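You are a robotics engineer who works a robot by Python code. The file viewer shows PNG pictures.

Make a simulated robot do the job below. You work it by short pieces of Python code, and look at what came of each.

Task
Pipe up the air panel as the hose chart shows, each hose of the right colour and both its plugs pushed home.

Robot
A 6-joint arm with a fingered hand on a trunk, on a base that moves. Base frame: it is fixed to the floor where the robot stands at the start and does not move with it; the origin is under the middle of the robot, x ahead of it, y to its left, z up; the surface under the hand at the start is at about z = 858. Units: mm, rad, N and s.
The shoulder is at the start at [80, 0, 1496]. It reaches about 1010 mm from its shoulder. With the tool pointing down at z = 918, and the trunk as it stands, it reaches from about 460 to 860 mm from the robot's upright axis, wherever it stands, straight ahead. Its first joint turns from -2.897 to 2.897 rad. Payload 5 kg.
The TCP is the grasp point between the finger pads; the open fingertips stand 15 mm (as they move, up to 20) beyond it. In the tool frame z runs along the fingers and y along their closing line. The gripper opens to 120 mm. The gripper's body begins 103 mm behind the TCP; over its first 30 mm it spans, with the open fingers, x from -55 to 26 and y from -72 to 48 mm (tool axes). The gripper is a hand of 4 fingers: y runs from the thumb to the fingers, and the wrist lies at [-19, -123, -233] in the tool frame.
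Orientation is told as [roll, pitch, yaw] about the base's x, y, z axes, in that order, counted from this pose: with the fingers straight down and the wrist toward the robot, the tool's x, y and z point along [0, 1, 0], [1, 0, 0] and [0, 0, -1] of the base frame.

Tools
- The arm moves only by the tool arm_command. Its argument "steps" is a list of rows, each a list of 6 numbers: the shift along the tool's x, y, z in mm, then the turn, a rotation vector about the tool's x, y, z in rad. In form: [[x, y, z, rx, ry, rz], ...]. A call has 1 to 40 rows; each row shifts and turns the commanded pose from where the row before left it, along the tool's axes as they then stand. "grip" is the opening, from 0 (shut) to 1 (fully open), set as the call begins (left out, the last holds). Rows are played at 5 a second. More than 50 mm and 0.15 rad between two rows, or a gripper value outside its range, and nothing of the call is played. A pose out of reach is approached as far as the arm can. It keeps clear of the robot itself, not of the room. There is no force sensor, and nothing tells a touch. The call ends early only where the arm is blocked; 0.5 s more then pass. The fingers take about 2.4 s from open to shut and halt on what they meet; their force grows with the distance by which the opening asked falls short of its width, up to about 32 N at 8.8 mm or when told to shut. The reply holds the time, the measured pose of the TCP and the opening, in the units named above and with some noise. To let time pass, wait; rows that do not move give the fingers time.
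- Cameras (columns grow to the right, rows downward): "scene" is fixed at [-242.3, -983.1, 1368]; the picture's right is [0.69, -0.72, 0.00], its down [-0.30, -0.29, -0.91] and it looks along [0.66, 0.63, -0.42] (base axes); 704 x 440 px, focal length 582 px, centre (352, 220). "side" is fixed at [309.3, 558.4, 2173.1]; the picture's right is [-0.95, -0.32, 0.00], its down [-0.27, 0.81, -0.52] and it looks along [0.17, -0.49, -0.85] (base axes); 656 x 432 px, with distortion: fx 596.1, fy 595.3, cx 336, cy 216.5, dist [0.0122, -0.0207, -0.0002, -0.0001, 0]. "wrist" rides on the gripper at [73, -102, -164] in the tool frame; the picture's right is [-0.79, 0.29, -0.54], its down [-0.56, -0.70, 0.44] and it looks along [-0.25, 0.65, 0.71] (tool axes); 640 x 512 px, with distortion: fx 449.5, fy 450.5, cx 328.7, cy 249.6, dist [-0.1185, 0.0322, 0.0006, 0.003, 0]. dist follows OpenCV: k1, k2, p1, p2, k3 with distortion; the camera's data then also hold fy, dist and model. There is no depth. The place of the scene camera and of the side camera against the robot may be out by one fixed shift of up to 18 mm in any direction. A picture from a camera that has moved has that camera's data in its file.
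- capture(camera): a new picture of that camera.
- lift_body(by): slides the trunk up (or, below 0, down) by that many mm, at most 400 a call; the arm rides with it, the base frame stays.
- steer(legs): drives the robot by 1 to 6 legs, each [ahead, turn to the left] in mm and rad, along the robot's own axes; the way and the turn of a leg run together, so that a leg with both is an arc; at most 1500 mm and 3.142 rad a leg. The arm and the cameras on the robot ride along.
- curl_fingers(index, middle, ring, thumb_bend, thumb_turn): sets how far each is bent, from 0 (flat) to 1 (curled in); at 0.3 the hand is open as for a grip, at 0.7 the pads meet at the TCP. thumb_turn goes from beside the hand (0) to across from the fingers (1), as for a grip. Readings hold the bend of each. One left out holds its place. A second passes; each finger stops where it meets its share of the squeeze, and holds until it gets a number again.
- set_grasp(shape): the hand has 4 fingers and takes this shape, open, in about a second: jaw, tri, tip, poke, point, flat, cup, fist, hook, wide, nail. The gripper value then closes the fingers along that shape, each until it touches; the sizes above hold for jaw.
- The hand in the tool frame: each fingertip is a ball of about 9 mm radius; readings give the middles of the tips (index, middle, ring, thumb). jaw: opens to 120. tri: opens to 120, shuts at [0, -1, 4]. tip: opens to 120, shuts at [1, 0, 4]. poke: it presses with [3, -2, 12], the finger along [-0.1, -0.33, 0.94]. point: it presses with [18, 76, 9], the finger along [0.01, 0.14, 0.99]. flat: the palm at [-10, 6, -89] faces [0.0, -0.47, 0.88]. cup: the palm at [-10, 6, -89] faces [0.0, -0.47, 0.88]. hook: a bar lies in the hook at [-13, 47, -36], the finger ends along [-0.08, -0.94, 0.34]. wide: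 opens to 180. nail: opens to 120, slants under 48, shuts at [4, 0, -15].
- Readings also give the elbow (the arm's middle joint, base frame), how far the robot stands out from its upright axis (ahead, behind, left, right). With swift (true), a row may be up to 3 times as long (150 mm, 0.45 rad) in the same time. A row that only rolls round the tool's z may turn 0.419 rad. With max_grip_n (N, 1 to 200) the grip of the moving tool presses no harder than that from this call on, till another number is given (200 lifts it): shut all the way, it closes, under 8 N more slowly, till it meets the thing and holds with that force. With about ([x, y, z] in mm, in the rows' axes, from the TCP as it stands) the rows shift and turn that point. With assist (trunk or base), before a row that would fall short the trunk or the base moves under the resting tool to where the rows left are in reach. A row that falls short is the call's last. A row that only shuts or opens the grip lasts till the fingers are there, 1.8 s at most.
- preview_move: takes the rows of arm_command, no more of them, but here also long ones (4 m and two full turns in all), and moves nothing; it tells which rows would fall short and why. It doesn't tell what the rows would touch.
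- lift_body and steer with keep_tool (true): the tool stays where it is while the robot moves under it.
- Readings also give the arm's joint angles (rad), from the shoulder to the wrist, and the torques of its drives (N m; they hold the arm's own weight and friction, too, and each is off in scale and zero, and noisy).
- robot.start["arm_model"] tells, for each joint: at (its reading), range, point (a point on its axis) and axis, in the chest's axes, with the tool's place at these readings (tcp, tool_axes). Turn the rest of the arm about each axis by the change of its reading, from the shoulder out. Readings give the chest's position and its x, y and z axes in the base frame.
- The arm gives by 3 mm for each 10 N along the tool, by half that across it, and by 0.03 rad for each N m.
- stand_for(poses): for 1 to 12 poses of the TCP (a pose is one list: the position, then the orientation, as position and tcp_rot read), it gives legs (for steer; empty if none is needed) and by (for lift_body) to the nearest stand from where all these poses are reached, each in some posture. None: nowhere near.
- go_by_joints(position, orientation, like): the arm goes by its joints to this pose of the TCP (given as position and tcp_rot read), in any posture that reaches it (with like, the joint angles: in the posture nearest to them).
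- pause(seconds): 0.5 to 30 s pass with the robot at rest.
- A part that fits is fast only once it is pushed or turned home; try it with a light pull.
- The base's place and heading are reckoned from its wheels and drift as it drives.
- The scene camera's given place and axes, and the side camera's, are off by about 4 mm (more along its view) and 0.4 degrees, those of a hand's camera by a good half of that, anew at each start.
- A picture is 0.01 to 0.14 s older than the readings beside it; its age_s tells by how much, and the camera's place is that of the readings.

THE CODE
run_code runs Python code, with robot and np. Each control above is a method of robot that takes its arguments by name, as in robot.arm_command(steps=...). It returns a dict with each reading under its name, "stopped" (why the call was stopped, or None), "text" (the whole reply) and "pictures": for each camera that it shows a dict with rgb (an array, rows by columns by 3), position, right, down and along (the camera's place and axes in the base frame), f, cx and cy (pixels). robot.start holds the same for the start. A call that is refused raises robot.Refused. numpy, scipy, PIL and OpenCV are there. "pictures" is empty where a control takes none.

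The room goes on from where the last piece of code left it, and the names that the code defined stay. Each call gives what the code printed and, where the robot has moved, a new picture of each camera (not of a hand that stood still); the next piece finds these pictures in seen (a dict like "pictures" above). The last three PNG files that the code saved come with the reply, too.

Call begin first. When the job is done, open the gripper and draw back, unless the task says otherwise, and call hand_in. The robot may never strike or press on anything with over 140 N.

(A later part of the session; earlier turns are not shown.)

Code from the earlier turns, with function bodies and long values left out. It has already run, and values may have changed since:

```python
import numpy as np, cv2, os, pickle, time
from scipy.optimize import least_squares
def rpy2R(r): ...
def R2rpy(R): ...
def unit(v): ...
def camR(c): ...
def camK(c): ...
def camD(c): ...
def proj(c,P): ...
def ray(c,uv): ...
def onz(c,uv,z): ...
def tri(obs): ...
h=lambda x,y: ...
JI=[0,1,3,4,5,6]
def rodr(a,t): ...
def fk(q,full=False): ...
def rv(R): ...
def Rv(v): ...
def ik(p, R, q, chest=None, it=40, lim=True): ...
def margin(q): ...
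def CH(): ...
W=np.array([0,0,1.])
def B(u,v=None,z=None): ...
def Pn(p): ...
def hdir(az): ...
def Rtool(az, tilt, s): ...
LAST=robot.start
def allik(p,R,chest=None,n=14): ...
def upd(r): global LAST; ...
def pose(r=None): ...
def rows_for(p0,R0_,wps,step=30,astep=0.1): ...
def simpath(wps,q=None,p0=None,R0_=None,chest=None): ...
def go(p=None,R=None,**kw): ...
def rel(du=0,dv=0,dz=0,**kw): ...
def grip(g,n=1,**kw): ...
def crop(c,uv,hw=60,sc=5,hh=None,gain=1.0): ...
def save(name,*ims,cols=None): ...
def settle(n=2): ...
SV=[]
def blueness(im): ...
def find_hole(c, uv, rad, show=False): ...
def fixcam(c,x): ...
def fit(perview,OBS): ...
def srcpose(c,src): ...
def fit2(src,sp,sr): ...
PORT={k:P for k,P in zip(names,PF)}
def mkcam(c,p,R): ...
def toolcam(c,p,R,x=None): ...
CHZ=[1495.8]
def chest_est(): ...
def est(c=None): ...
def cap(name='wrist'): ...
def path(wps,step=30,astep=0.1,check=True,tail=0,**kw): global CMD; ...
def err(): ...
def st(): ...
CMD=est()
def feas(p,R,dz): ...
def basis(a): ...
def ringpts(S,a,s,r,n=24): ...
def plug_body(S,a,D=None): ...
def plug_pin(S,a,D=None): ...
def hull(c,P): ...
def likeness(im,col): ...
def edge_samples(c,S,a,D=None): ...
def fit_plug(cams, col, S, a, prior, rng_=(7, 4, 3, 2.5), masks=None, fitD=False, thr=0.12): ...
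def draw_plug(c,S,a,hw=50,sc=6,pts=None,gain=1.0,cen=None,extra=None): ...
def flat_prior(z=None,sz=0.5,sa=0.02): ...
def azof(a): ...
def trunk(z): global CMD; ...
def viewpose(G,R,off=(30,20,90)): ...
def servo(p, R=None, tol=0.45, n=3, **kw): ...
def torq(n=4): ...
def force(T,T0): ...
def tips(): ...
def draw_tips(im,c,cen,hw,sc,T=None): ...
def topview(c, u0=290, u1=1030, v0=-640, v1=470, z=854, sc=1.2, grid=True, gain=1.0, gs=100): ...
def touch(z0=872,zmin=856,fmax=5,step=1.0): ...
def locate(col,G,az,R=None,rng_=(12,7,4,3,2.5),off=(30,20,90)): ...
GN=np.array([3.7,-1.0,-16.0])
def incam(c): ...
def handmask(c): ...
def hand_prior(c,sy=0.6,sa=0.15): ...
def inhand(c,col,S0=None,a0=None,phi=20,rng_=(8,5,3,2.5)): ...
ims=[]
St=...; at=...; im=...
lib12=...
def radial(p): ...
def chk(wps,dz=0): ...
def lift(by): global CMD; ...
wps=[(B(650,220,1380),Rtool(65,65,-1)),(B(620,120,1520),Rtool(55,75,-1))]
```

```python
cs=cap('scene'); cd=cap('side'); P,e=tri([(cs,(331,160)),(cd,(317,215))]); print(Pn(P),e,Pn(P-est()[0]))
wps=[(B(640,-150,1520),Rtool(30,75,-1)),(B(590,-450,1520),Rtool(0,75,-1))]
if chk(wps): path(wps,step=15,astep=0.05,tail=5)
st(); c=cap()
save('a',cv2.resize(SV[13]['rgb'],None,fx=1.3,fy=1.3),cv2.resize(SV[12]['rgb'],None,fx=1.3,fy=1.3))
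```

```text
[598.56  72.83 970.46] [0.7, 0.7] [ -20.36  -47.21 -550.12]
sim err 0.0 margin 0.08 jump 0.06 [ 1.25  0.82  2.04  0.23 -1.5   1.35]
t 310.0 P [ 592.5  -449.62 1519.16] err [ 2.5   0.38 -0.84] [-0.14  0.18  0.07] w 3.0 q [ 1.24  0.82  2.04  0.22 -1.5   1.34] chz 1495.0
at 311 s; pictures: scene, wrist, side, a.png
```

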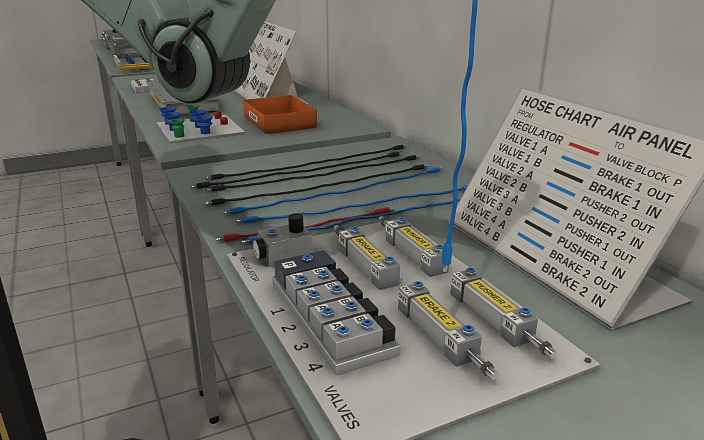

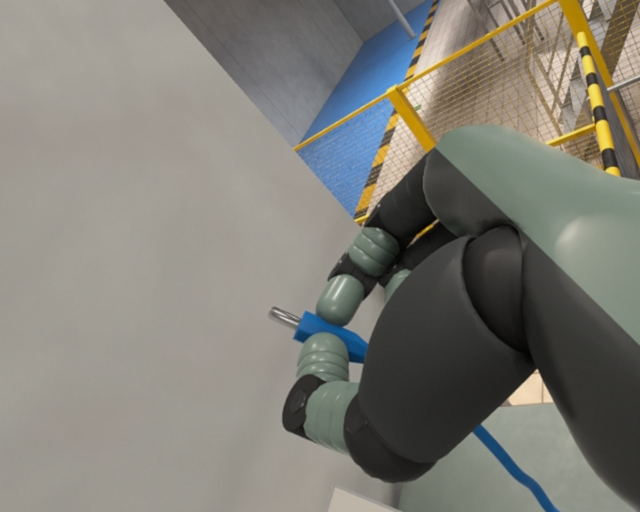

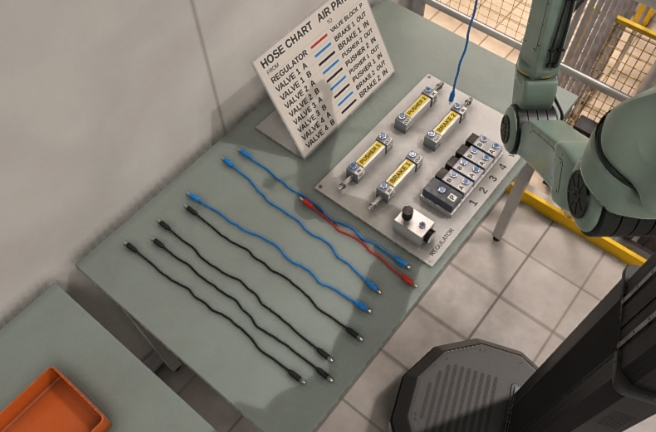

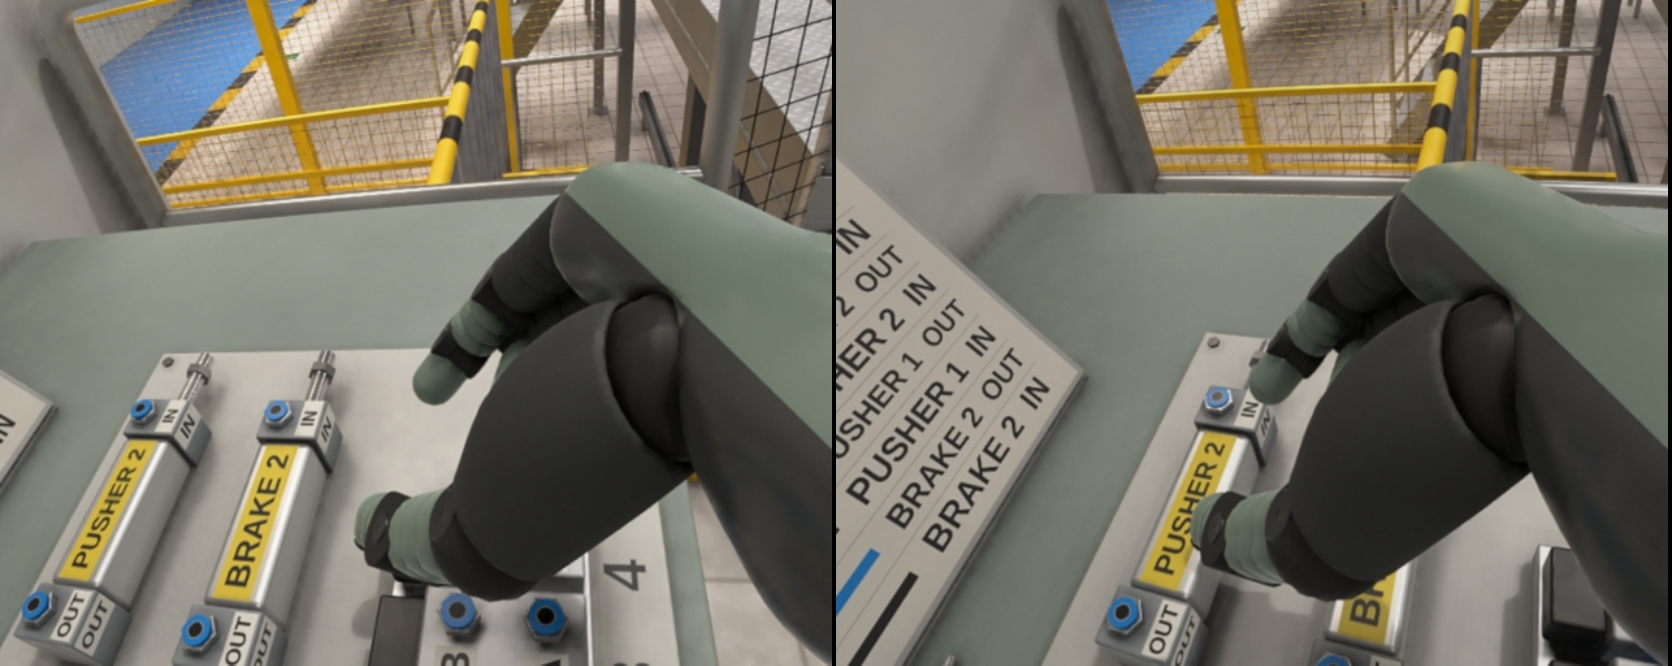

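```python
P,e=tri([(SV[13],(165/1.3,218/1.3)),(SV[12],((1157-836)/1.3,186/1.3))]); print('frame',Pn(P),e)
print('table edge',Pn(onz(SV[13],(500/1.3,199/1.3),850)),Pn(onz(SV[13],(35/1.3,242/1.3),850)))
St,at,im=inhand(c,'blue',St,at); print(tips())
grip(0,max_grip_n=15); settle(2)
St,at,im2=inhand(cap(),'blue',St,at); print(tips()); save('a',im,im2)
```

```text
frame [ 978.04 -988.28  737.61] [3.8, 3.8]
table edge [ 427.13 -785.24  850.  ] [1013.73 -788.79  850.  ]
inhand S [14.75 -3.74 -6.13] phi 14.5 yaw -1.1 grip at 11.9 off [-1.58 -0.37  6.07] 59 0.49 w 3.0
(array([  5. ,   8.2, -14.3]), array([  4.6, -16.3, -16.2]))
inhand S [15.43 -4.04 -5.64] phi 14.4 yaw -4.0 grip at 12.8 off [-1.59 -0.52  6.02] 59 0.42 w 3.0
(array([  6.5,   8.5, -13.4]), array([  2.6, -15.5, -16.5]))
at 314 s; pictures: scene, wrist, side, a.png
```

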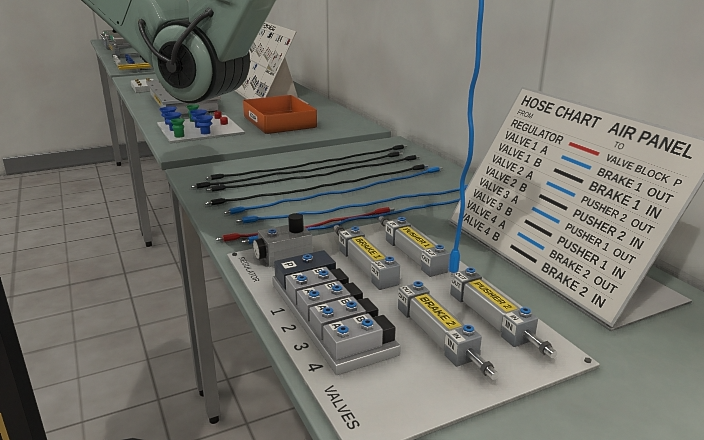

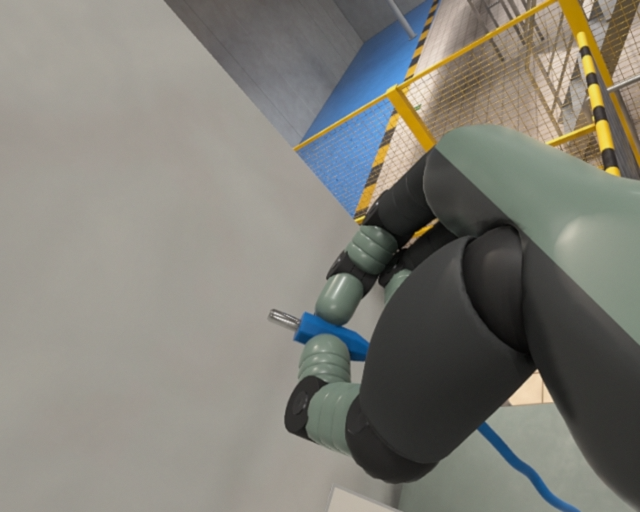

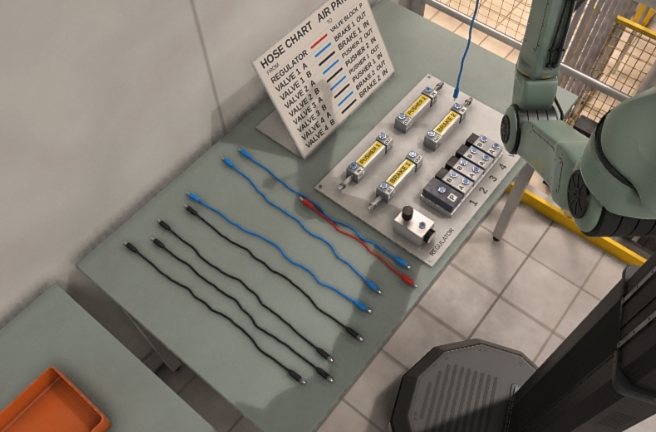

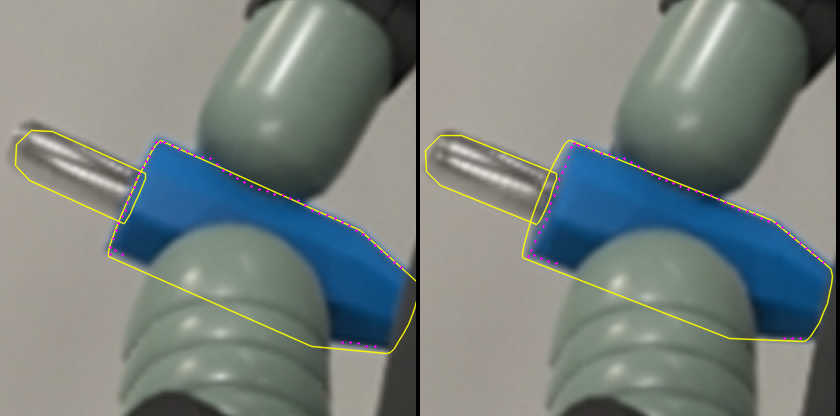

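```python
def hang(u,v,z,az,th,s=-1):
    R=Rtool(az,th,s); off=R@np.array([-40,-3,-28.]); p=B(u,v,z); p[:2]-=off[:2]; return p,R
wps=[hang(590,-675,1500,-10,72),hang(590,-675,1405,-10,65)]
if chk(wps): path(wps,step=12,astep=0.05,tail=10)
wps=[hang(545,-675,1385,-5,62),hang(430,-665,1270,10,45),hang(395,-600,1190,50,20)]
if chk(wps): path(wps,step=12,astep=0.05,tail=3)
st(); St,at,im=inhand(cap(),'blue',St,at); save('a',im)
```

```text
sim err 0.0 margin 0.55 jump 0.13 [ 1.34  1.02  1.2   0.14 -0.99  1.18]
sim err 0.0 margin 0.31 jump 0.09 [ 1.6   0.81  1.37  0.59 -1.69 -0.21]
t 330.4 P [ 429.69 -566.1  1190.64] err [ 2.08 -0.31  0.64] [0.11 0.01 0.27] w 3.0 q [ 1.6   0.81  1.37  0.59 -1.7  -0.22] chz 1495.0
inhand S [14.32 -1.27 -2.98] phi 20.6 yaw 6.4 grip at 13.9 off [-2.66 -0.55  7.27] 60 0.56 w 3.0
at 330 s; pictures: scene, wrist, side, a.png
```

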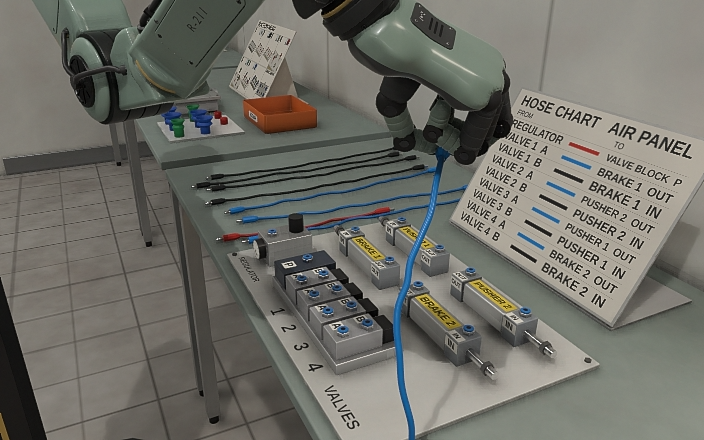

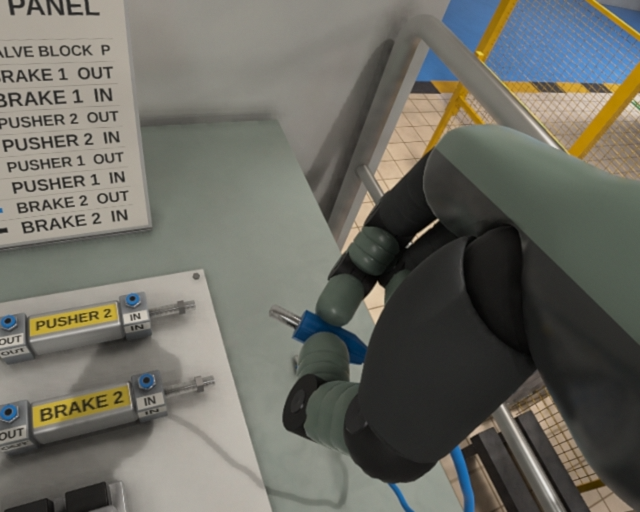

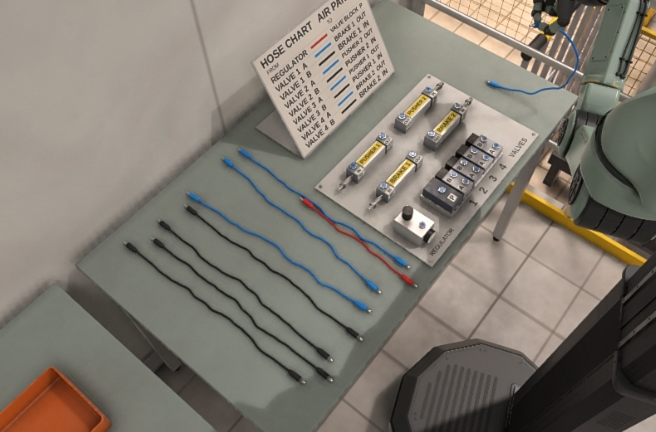

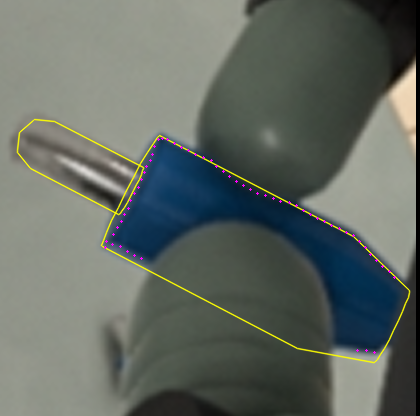

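```python
def at_pinch(P,R,g=GN): return np.array(P)-R@g,R
wps=[at_pinch(B(400,-540,1120),Rtool(-80,15,1)),at_pinch(B(390,-470,1040),Rtool(-65,45,1)),at_pinch(PORT['4A']+[0,0,70],Rtool(-60,62,1))]
if chk(wps): path(wps,step=15,astep=0.07,tail=3)
st(); c=cap(); cs=cap('scene'); cd=cap('side'); St,at,im=inhand(c,'blue',St,at)
p,R=c['est']; S=p+R@St; a=R@at
save('a',im,draw_plug(cs,S,a,26,8),draw_plug(cd,S,a,26,8))
```

```text
sim err 0.0 margin 0.31 jump 0.15 [ 1.6  -0.02  1.76  1.01 -1.05 -2.38]
t 337.0 P [ 397.83 -435.95  980.1 ] err [ 2.02 -1.11  0.4 ] [-0.38  0.27 -0.02] w 2.6 q [ 1.6  -0.02  1.76  1.   -1.05 -2.38] chz 1495.0
inhand S [15.07 -2.91 -4.95] phi 11.4 yaw 0.4 grip at 12.8 off [-1.54 -0.75  7.61] 61 0.5 w 2.6
at 337 s; pictures: scene, wrist, side, a.png
```

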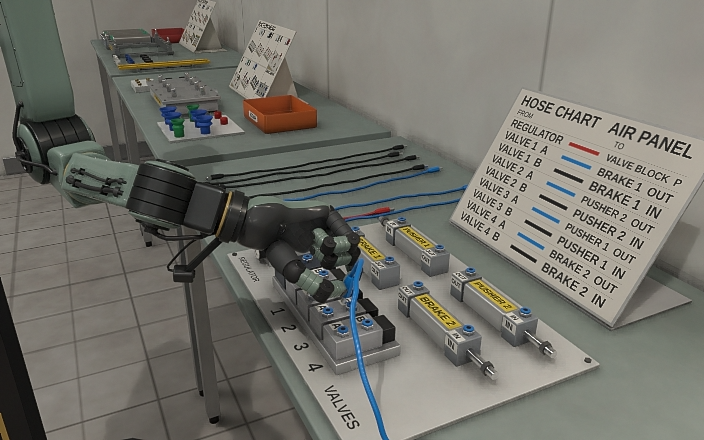

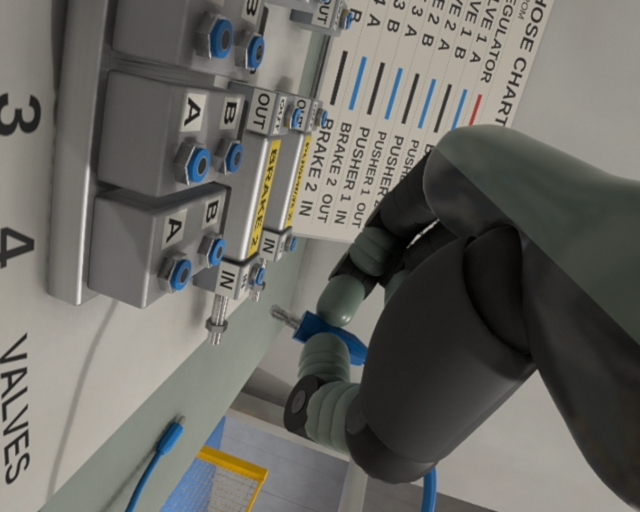

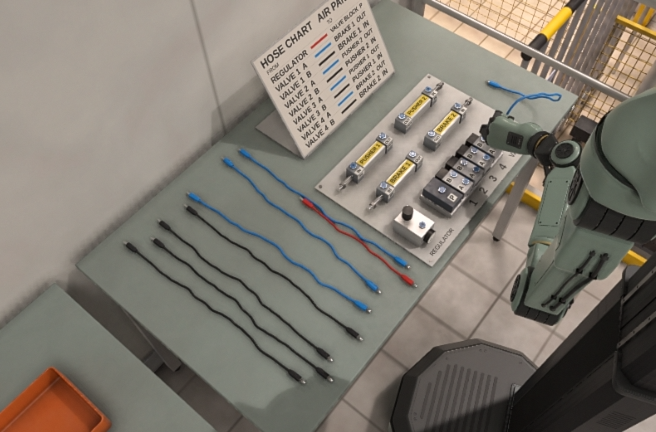

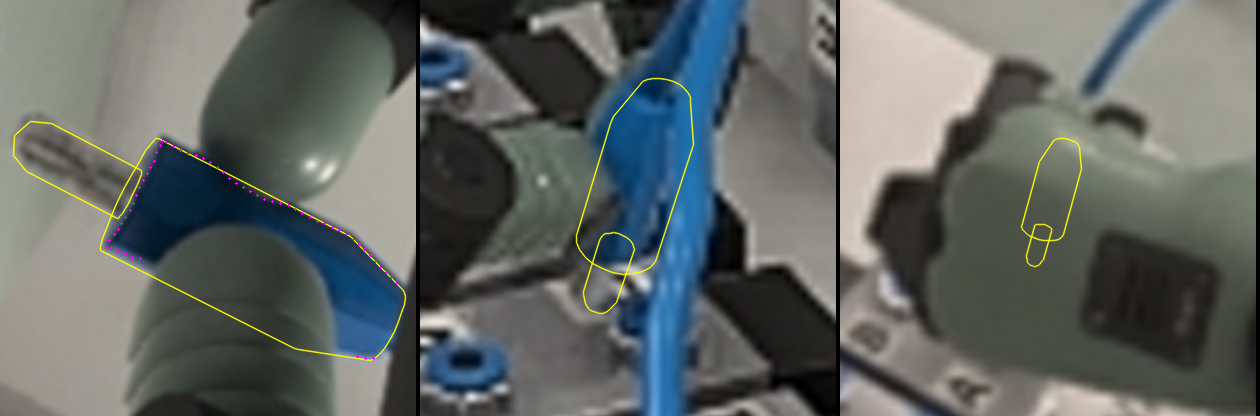

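```python
lib13 = r'''
def ring(c,P,r,n=32):
    t=np.arange(n)*2*np.pi/n; return proj(c,np.array(P)+r*np.stack([np.cos(t),np.sin(t),0*t],1))
def draw_port(im,c,P,cen,hw,sc):
    for r in (3.3,7.5): cv2.polylines(im,[np.round((ring(c,P,r)-cen+hw)*sc).astype(np.int32)],True,(0,255,0),1,cv2.LINE_AA)
    return im
def pnp(c,skip=(),verbose=True):
    obs=[]
    for k,P in PORT.items():
        if k in skip or k in USED: continue
        X=(P-c['position'])@camR(c); z=X[2]
        if z<60 or z>420 or np.hypot(X[0],X[1])/z>1.0: continue
        uv=proj(c,P)[0]
        if not(12<uv[0]<628 and 12<uv[1]<500): continue
        f=find_hole(c,uv,450/z)
        if f is None or np.linalg.norm(f[0]-uv)*z/450>4 or not 3.5<f[1][1]<4.9: continue
        obs.append((k,f[0]))
    p,R=c['est']
    if not obs:
        if verbose: print('pnp: none')
        return c
    def res(x):
        d=toolcam(c,p+x[:3],Rv(x[3:]/1000)@R)
        return np.r_[((proj(d,[PORT[k] for k,_ in obs])-np.array([u for _,u in obs]))/0.35).ravel(),x[:3]/1.0,x[3:]/2.5]
    s=least_squares(res,np.zeros(6),loss='soft_l1'); x=s.x
    d=toolcam(c,p+x[:3],Rv(x[3:]/1000)@R); d['est']=(p+x[:3],Rv(x[3:]/1000)@R)
    if verbose: print('pnp',[k for k,_ in obs],'shift',Pn(x[:3]),'res',round(float(np.abs(s.fun[:-6]).max()*.35),2))
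    return d
def port_view(k,c,cs,St,at):
    p,R=c['est']; S=p+R@St; a=R@at; P=PORT[k]
    cen=proj(c,(S+P)/2-a*3)[0]; i1=draw_port(draw_plug(c,S,a,56,4,cen=cen),c,P,cen,56,4)
    cen=proj(cs,(S+P)/2)[0]; i2=draw_port(draw_plug(cs,S,a,22,10,cen=cen),cs,P,cen,22,10)
    return i1,i2,crop(cs,cen,22,10)
'''
USED=set()
open('lib13.py','w').write(lib13); exec(lib13)
k='4A'
R=Rtool(-60,72,1); tip=St+at*14
go(PORT[k]+[0,0,25]-R@tip,R,step=10,tail=2)
c=pnp(cap()); St,at,im=inhand(c,'blue',St,at); tip=St+at*14
d=PORT[k]+[0,0,4]-(c['est'][0]+c['est'][1]@tip); print(Pn(d)); go(CMD[0]+d,step=8,tail=2)
c=pnp(cap()); cs=cap('scene'); St,at,im=inhand(c,'blue',St,at); tip=St+at*14
print('tip-port',Pn(c['est'][0]+c['est'][1]@tip-PORT[k]),'axis',Pn(c['est'][1]@at))
save('a',*port_view(k,c,cs,St,at))
```

```text
pnp: none
inhand S [14.08 -1.34 -3.04] phi 18.9 yaw 6.5 grip at 13.4 off [-2.58 -0.6   7.75] 60 0.48 w 2.6
[ -6.34   2.87 -21.34]
pnp: none
inhand S [14.3  -2.51 -4.88] phi 11.9 yaw 2.2 grip at 12.1 off [-1.6  -0.71  7.72] 61 0.45 w 2.8
tip-port [-3.63  1.98  4.47] axis [-0.02  0.11 -0.99]
at 340 s; pictures: scene, wrist, side, a.png
```

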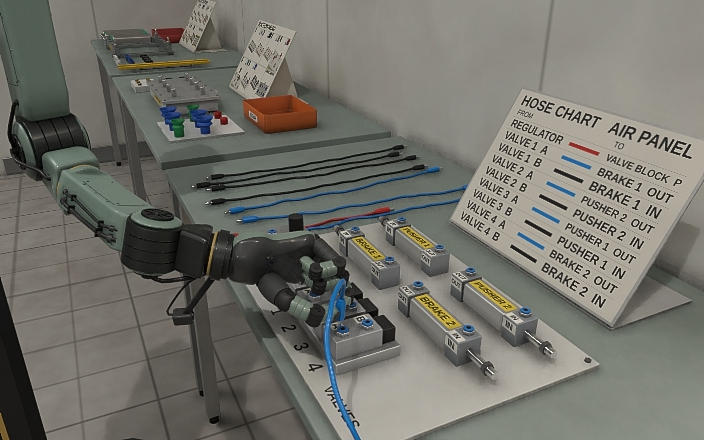

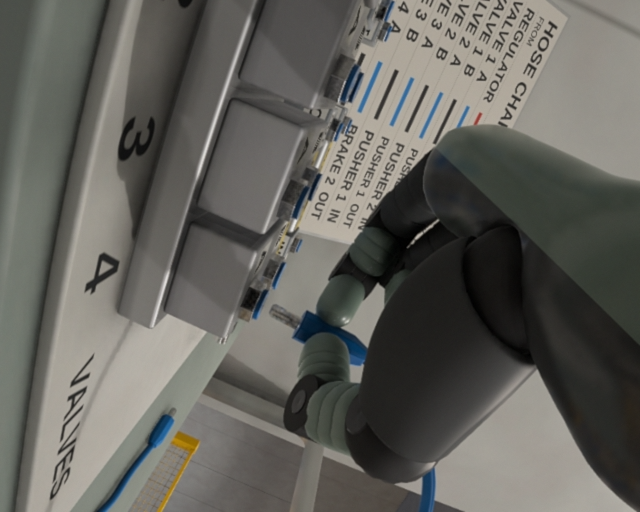

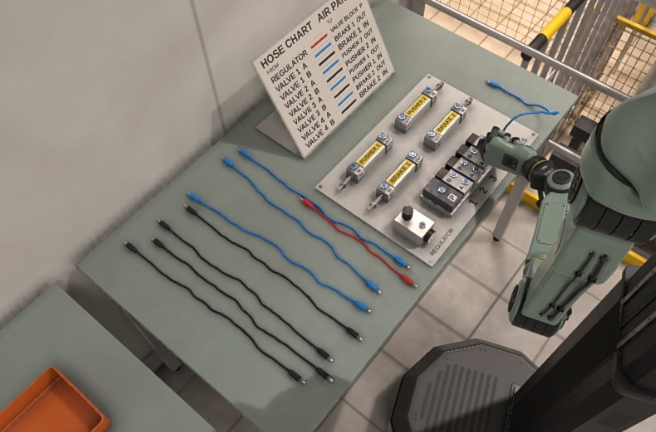

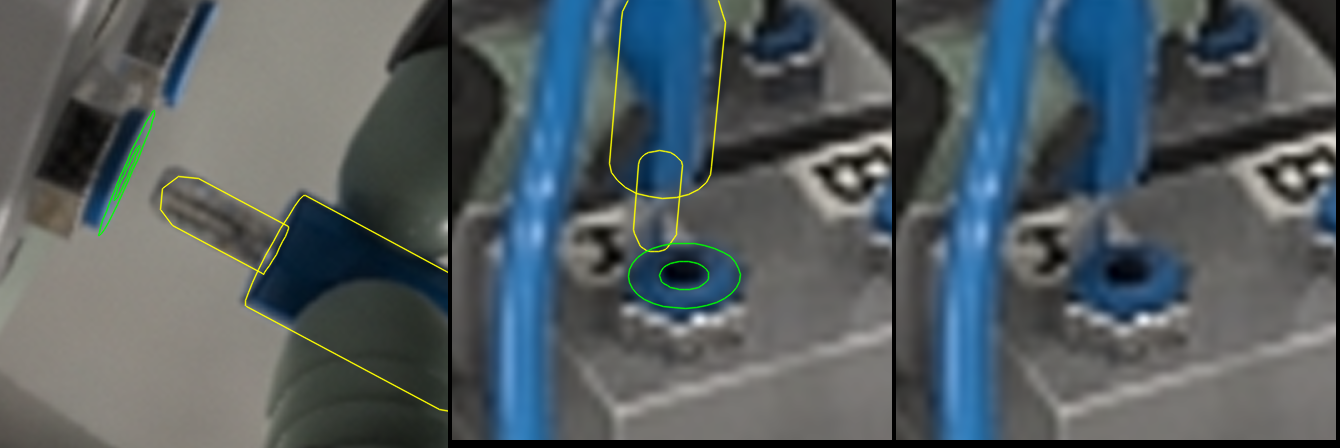

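```python
go(CMD[0]+B(3.5,-1.7,0),check=False,tail=2); T0=torq(6)
c=cap(); print('tip-port',Pn(c['est'][0]+c['est'][1]@tip-PORT[k]))
ims=[]; 
for i in range(7):
    rel(dz=-2,check=False); f=force(torq(3),T0); c=cap()
    print(i,'tip-port',Pn(c['est'][0]+c['est'][1]@tip-PORT[k]),'cmd',Pn(CMD[0]+CMD[1]@tip-PORT[k])[2].round(1),'F',f,LAST['gripper_width'])
    ims.append(crop(c,(305,322),52,3))
    if f[2]>5: break
cs=cap('scene'); ims.append(crop(cs,proj(cs,PORT[k]+[0,0,8])[0],20,7.8))
save('a',*ims,cols=4)
```

```text
tip-port [-0.2   0.38  4.35]
0 tip-port [-0.61  0.35  2.08] cmd 2.4 F [-0.27 -0.35 -0.52] 2.8
1 tip-port [-0.29 -0.18  0.52] cmd 0.4 F [ 0.79 -0.47 -0.57] 2.8
2 tip-port [-0.42  0.22 -1.18] cmd -1.6 F [0.58 0.43 1.3 ] 2.1
3 tip-port [ 0.3   0.58 -3.3 ] cmd -3.6 F [2.43 0.26 1.79] 2.2
4 tip-port [-0.04  0.31 -4.49] cmd -5.6 F [ 1.95 -0.27  3.25] 2.2
5 tip-port [ 0.61  0.4  -6.02] cmd -7.6 F [1.29 0.51 3.47] 2.2
6 tip-port [ 0.34  0.1  -7.81] cmd -9.6 F [2.62 0.76 4.11] 2.4
at 353 s; pictures: scene, wrist, side, a.png
```

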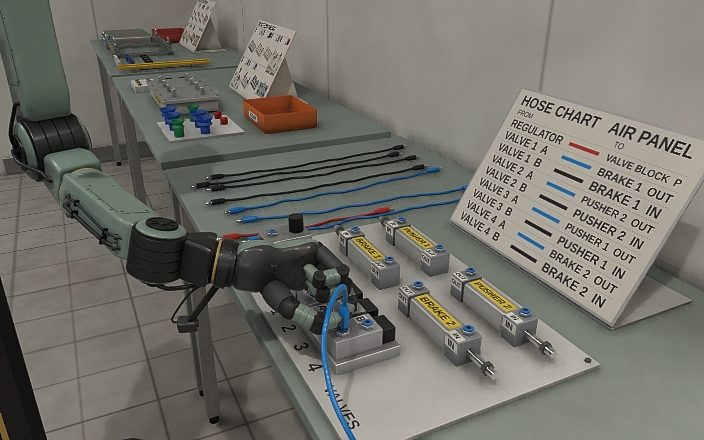

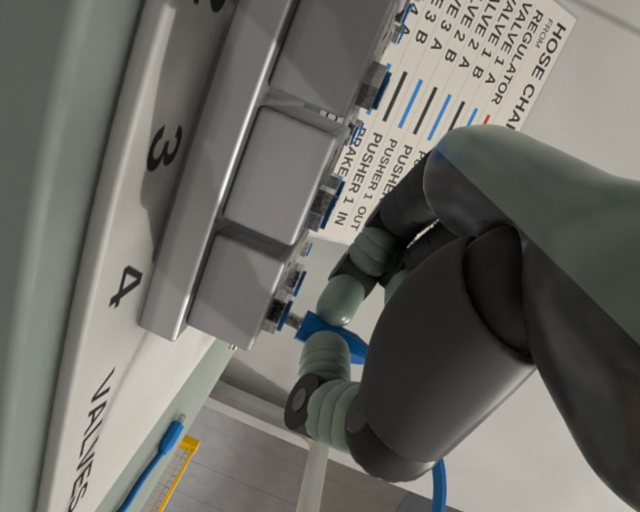

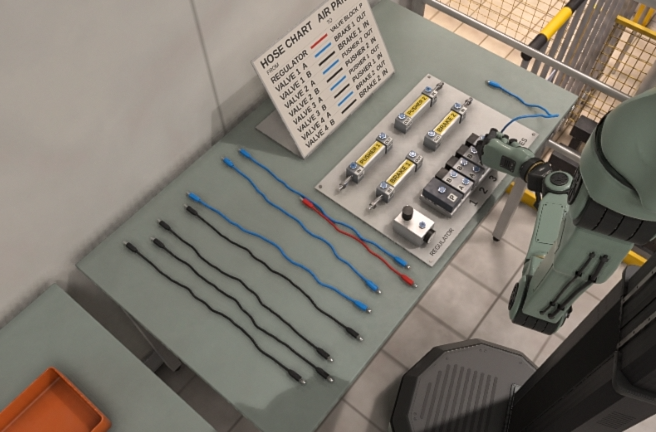

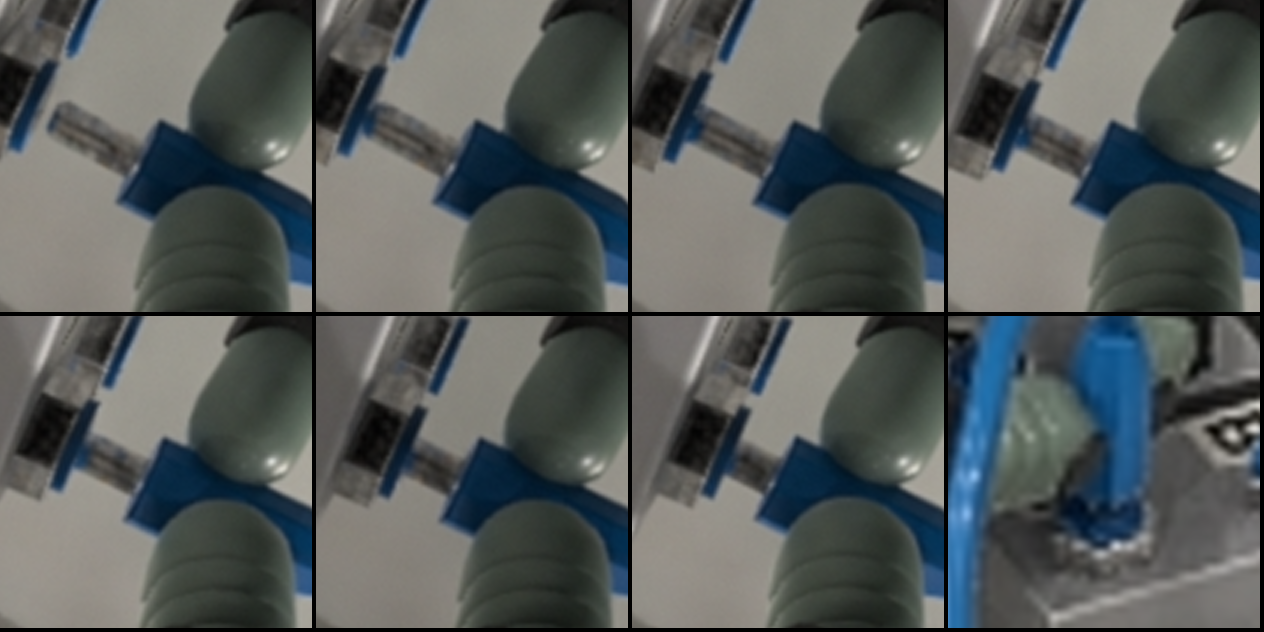

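```python
ims=[]
for i in range(8):
    rel(du=0.3 if i<3 else 0,dv=0.6 if i<3 else 0,dz=-1.7,check=False); f=force(torq(3),T0); c=cap()
    print(i,'tip-port',Pn(c['est'][0]+c['est'][1]@tip-PORT[k]),'cmd',Pn(CMD[0]+CMD[1]@tip-PORT[k])[2].round(1),'F',f,LAST['gripper_width'],*tips())
    ims.append(crop(c,(305,322),52,3))
    if f[2]>14: break
save('a',*ims,cols=4)
```

```text
0 tip-port [ 0.39  0.28 -8.35] cmd -11.3 F [1.74 0.21 6.43] 2.4 [  5.1   8.9 -13.9] [  2.8 -15.7 -16.6]
1 tip-port [ 0.27  0.42 -9.44] cmd -13.0 F [0.14 1.15 8.29] 2.4 [  5.1   8.9 -13.9] [  2.8 -15.7 -16.6]
2 tip-port [  0.84   0.71 -10.94] cmd -14.7 F [-1.45  0.73  9.71] 2.4 [  5.1   8.9 -13.9] [  1.8 -14.5 -16.1]
3 tip-port [  0.91   1.14 -11.82] cmd -16.4 F [ 0.75 -0.87 10.52] 2.4 [  5.1   8.9 -13.9] [  1.8 -14.5 -16.1]
4 tip-port [  1.72   0.5  -12.78] cmd -18.1 F [ 0.73 -0.58 12.63] 2.4 [ 12.3   9.3 -13.4] [  4.3 -14.8 -15.6]
5 tip-port [  1.6    0.36 -15.13] cmd -19.8 F [ 1.45 -1.12 10.23] 2.1 [  9.3   8.3 -13.2] [  5.1 -15.9 -16.6]
6 tip-port [  1.69   0.48 -15.41] cmd -21.5 F [ 2.31 -1.64 12.76] 2.1 [  9.3   8.3 -13.2] [  5.1 -15.8 -15.9]
7 tip-port [  1.59   0.07 -15.34] cmd -23.2 F [ 1.81  0.89 15.73] 2.5 [  9.3   8.3 -13.2] [  3.9 -16.4 -15.4]
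at 365 s; pictures: scene, wrist, side, a.png
```

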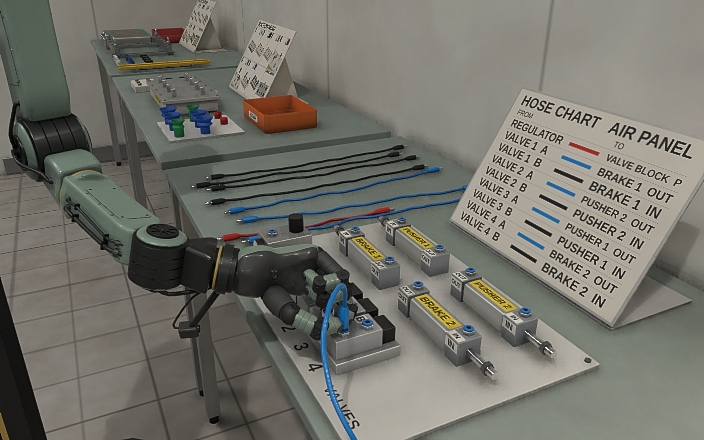

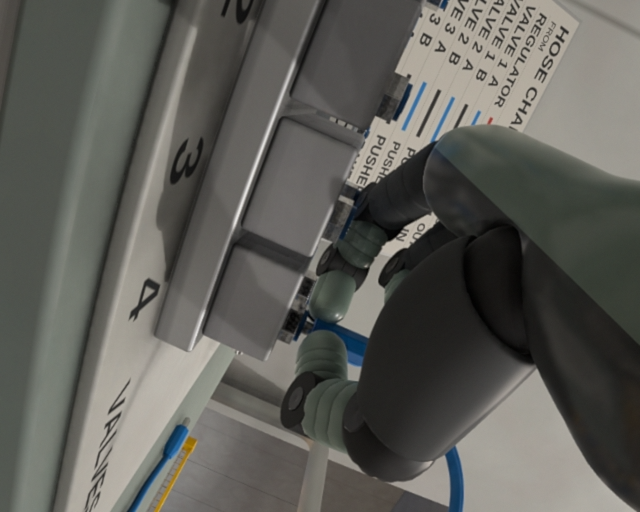

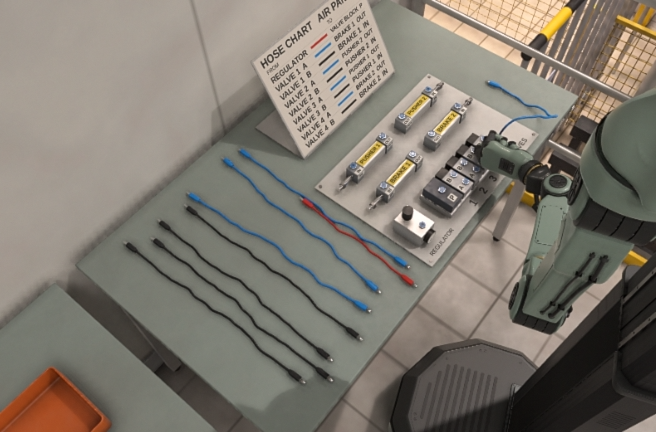

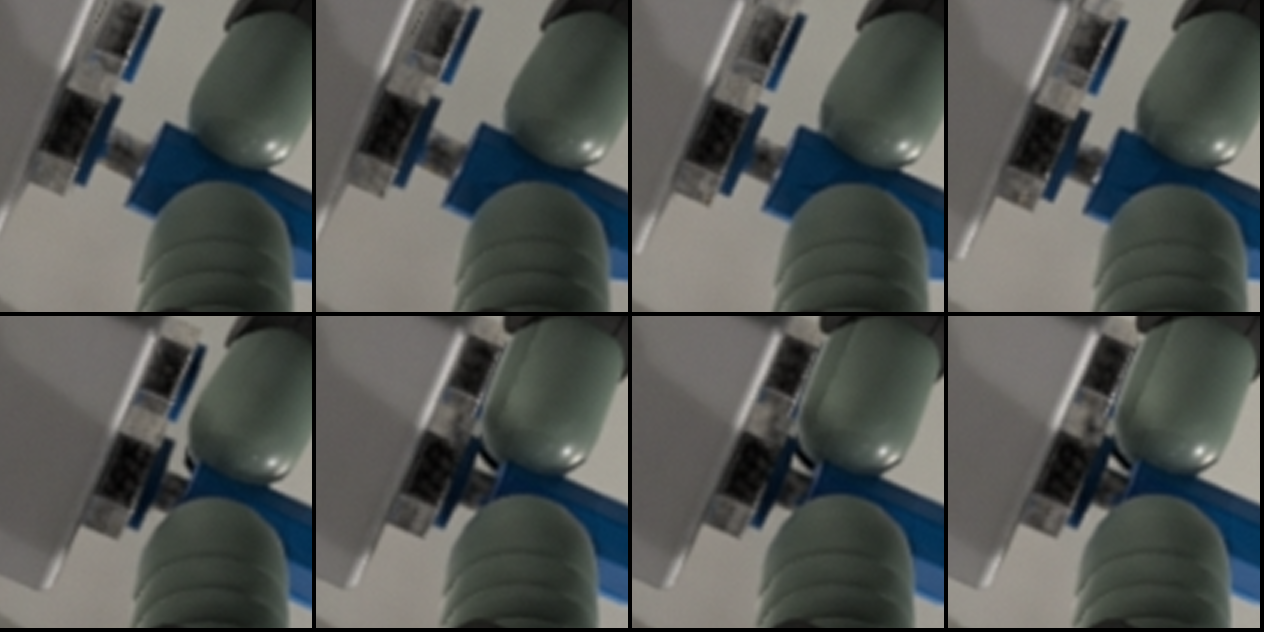

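```python
rel(dz=5,check=False,tail=1); print(force(torq(3),T0))
grip(0.22,max_grip_n=200); settle(2); print(force(torq(3),T0),*tips())
c1=cap()
rel(dz=10,check=False,tail=1)
go(CMD[0]-hdir(-60)*25,tail=2); c2=cap(); cs=cap('scene')
S,a,inf=fit_plug([c2,cs],'blue',PORT[k]+[0,0,5],-W,lambda S,a:np.r_[(S+a*5-PORT[k])[:2]/1.0,a[:2]/0.1]); print(Pn(S-PORT[k]),Pn(a),inf['n'],inf['rms'])
save('a',crop(c1,(305,322),52,4),draw_plug(c2,S,a,52,4),crop(cs,proj(cs,PORT[k]+[0,0,15])[0],26,8))
```

```text
[0.97 0.51 7.49]
[-1.13 -0.05  0.27] [  4.2  23.  -14.2] [  2.6 -22.2 -16.5]
[ 0.04 -0.06  4.73] [ 0.02  0.02 -1.  ] 75 0.47
at 371 s; pictures: scene, wrist, side, a.png
```

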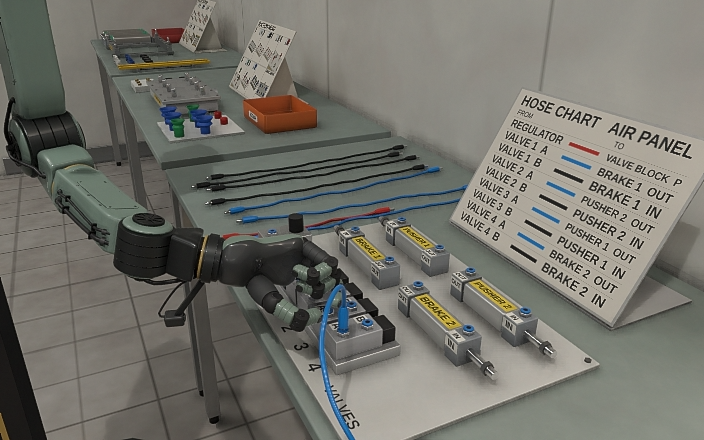

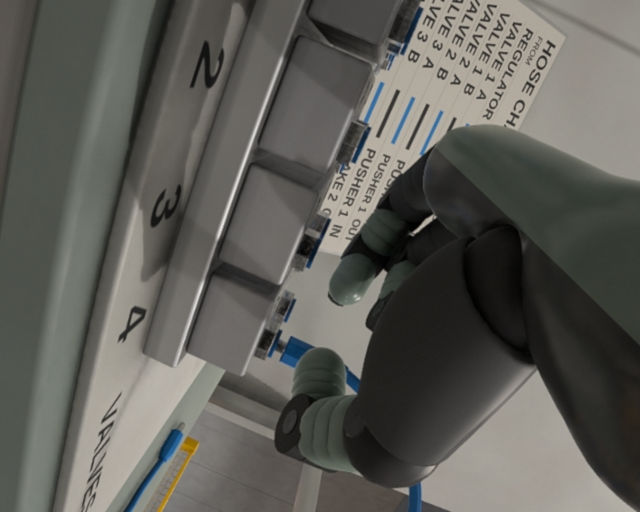

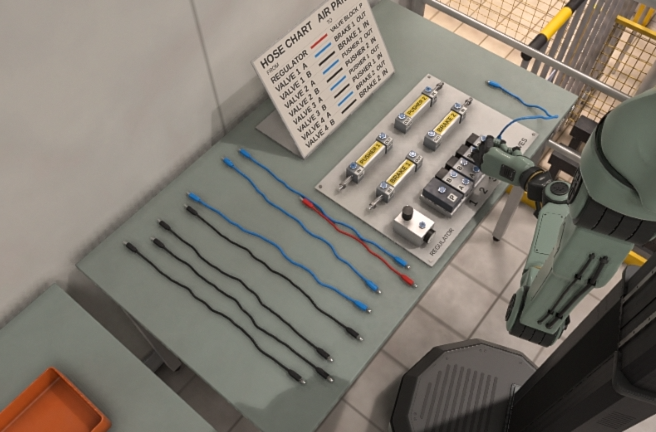

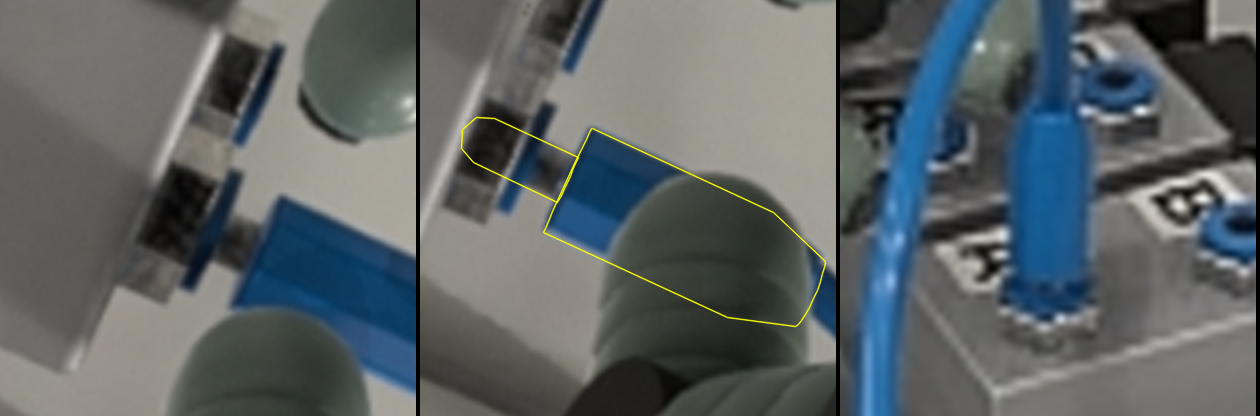

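```python
GH=np.array([4.0,-3.3,-16.0])
R=Rtool(-60,50,1); Pp=PORT[k]+[0,0,4.7+20]
go(Pp-hdir(-60)*22+[0,0,5]-R@GH,R,step=8,astep=0.06)
print(servo(Pp+hdir(-60)*0.5-R@GH,R,step=8)); T0=torq(6)
c1=cap()
grip(0,max_grip_n=200); settle(3); print(force(torq(3),T0),LAST['gripper_width'],*tips(),Pn(est()[0]+est()[1]@GH-PORT[k]))
ims=[crop(c1,(305,322),52,3)]
for i in range(11):
    rel(dz=-2,check=False); f=force(torq(3),T0); c=cap()
    print(i,'pinch-port',Pn(c['est'][0]+c['est'][1]@GH-PORT[k]),'F',f,LAST['gripper_width'],*tips())
    ims.append(crop(c,(305,322),52,3))
    if f[2]>26: break
save('a',*ims,cols=4)
```

```text
[ 0.19  0.21 -0.02]
[ 3.66 -0.11  1.05] 4.6 [  4.7   8.  -15. ] [  3.9 -17.8 -16.3] [ 0.62 -0.13 24.68]
0 pinch-port [ 1.36 -0.06 23.71] F [ 3.04 -0.11  3.89] 4.6 [  4.7   8.  -15. ] [  3.3 -18.1 -18.5]
1 pinch-port [ 0.91 -0.21 24.08] F [ 3.86 -0.1   7.53] 5.1 [  4.7   8.  -15. ] [  1.4 -17.8 -18.4]
2 pinch-port [ 1.63  0.39 23.32] F [4.13 0.23 9.93] 5.2 [  4.7   8.  -15. ] [  1.4 -17.8 -18.4]
3 pinch-port [ 1.33 -0.55 20.91] F [5.76 0.   7.35] 5.2 [  4.7   8.  -15. ] [  1.8 -17.1 -18.6]
4 pinch-port [ 1.48  0.32 18.73] F [ 4.72 -0.07  9.94] 5.2 [  4.7   8.  -15. ] [  1.8 -17.1 -18.6]
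5 pinch-port [ 1.12 -0.93 18.8 ] F [ 5.6   0.47 11.07] 5.4 [  4.7   8.  -15. ] [  1.8 -17.1 -18.6]
6 pinch-port [ 1.81 -0.75 18.67] F [ 4.67 -0.11 15.01] 5.8 [  6.    8.3 -14.4] [  1.8 -17.1 -18.6]
7 pinch-port [ 1.47 -1.4  17.52] F [ 5.31 -0.99 16.46] 5.6 [  5.6   7.5 -14.7] [  0.5 -16.9 -20. ]
8 pinch-port [ 2.3  -3.6  15.15] F [ 5.7  -1.88 17.25] 4.8 [  6.3   7.6 -14.6] [  0.1 -16.6 -18.7]
9 pinch-port [ 2.59 -3.51 14.42] F [ 6.6  -4.29 18.45] 4.6 [  6.3   7.6 -14.6] [  0.1 -16.6 -18.7]
time: 394.4
position: [225.8, -547.1, 920.5]
tcp_rot: [-0.882, 0.002, 0.173]
gripper_width: 4.6
shape: nail
bend: [0.76, 1.0, 1.0, 0.48, 1.0]
fingertips: [[6.3, 7.6, -14.6], [-11.2, -3.2, -69.3], [-32.3, -4.9, -78.2], [0.1, -16.6, -18.7]]
joint angles: [1.58, 0.056, 0.0, 1.604, 0.906, -1.105, -2.253]
joint torques: [-0.26, -2.72, 0.8, -1.11, -1.94, -1.88, 0.51]
elbow: [81.8, -63.6, 1093.1]
joints 
Traceback (most recent call last):
  File "code36", line 10, in <module>
    rel(dz=-2,check=False); f=force(torq(3),T0); c=cap()
    ~~~^^^^^^^^^^^^^^^^^^^
RuntimeError: far off [ 3.06 -5.74 10.41]
at 394 s; pictures: scene, wrist, side
```

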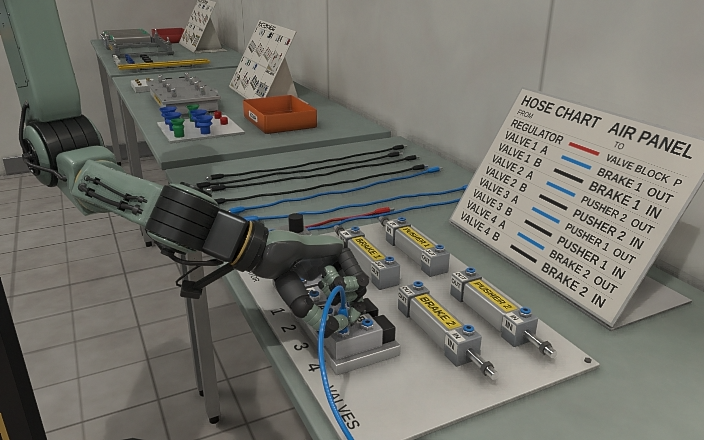

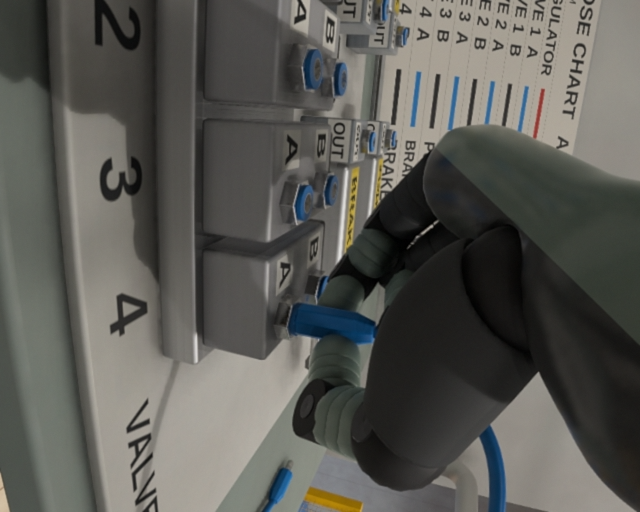

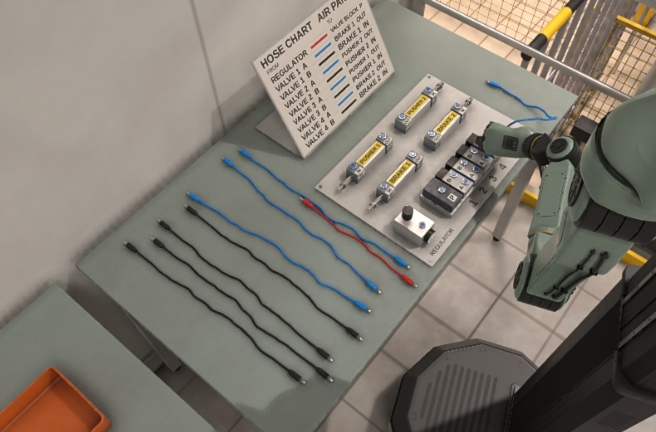

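```python
save('b',*ims,cols=4)
CMD=(est()[0]-B(3.06,-5.74,10.41),R)
src=open('lib6.py').read().replace("if np.linalg.norm(e[0])>12: print(r['text'][:400]); CMD=est(); raise RuntimeError('far off %s'%e[0])","if np.linalg.norm(e[0])>20: raise RuntimeError('far off %s'%e[0])").replace("CHZ=[1495.8]","CHZ=globals().get('CHZ',[1495.8])")
open('lib6.py','w').write(src); exec(src)
for dz,du,dv in ((6,1,-2),(4,1,-2),(3,0,0),(2,0,0),(2,0,0)):
    rel(du,dv,dz,check=False); f=force(torq(3),T0); print('pinch-port',Pn(est()[0]+est()[1]@GH-PORT[k]),'F',f,err()[0])
    if f[2]<-5: break
c1=cap()
rel(dz=-3,check=False)
grip(0.22); settle(2); print(err())
go(CMD[0]-hdir(-60)*22+[0,0,14],tail=2); c2=cap(); cs=cap('scene')
S,a,inf=fit_plug([c2,cs],'blue',PORT[k]+[0,0,1],-W,lambda S,a:np.r_[(S+a*5-PORT[k])[:2]/1.0,a[:2]/0.1]); print(Pn(S-PORT[k]),Pn(a),inf['n'],inf['rms'])
save('a',crop(c1,(305,322),52,4),draw_plug(c2,S,a,52,4),crop(cs,proj(cs,PORT[k]+[0,0,15])[0],26,8))
```

```text
pinch-port [ 3.01 -3.98 14.42] F [ 4.47 -1.61 10.62] [ 3.03 -4.01  5.83]
pinch-port [ 2.15 -3.99 14.64] F [ 4.15 -0.68  3.46] [ 1.15 -2.02  2.02]
pinch-port [ 2.26 -4.1  15.98] F [ 3.96  0.92 -1.16] [ 1.28 -2.12  0.37]
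pinch-port [ 2.98 -3.96 17.22] F [ 2.2   0.06 -6.9 ] [ 1.97 -1.97 -0.45]
(array([ 0.04, -2.58,  4.44]), array([-0.29, -0.01,  0.1 ]))
[ 0.67  0.19 -1.64] [-0.  0. -1.] 104 0.5
at 405 s; pictures: scene, wrist, side, b.png, a.png
```

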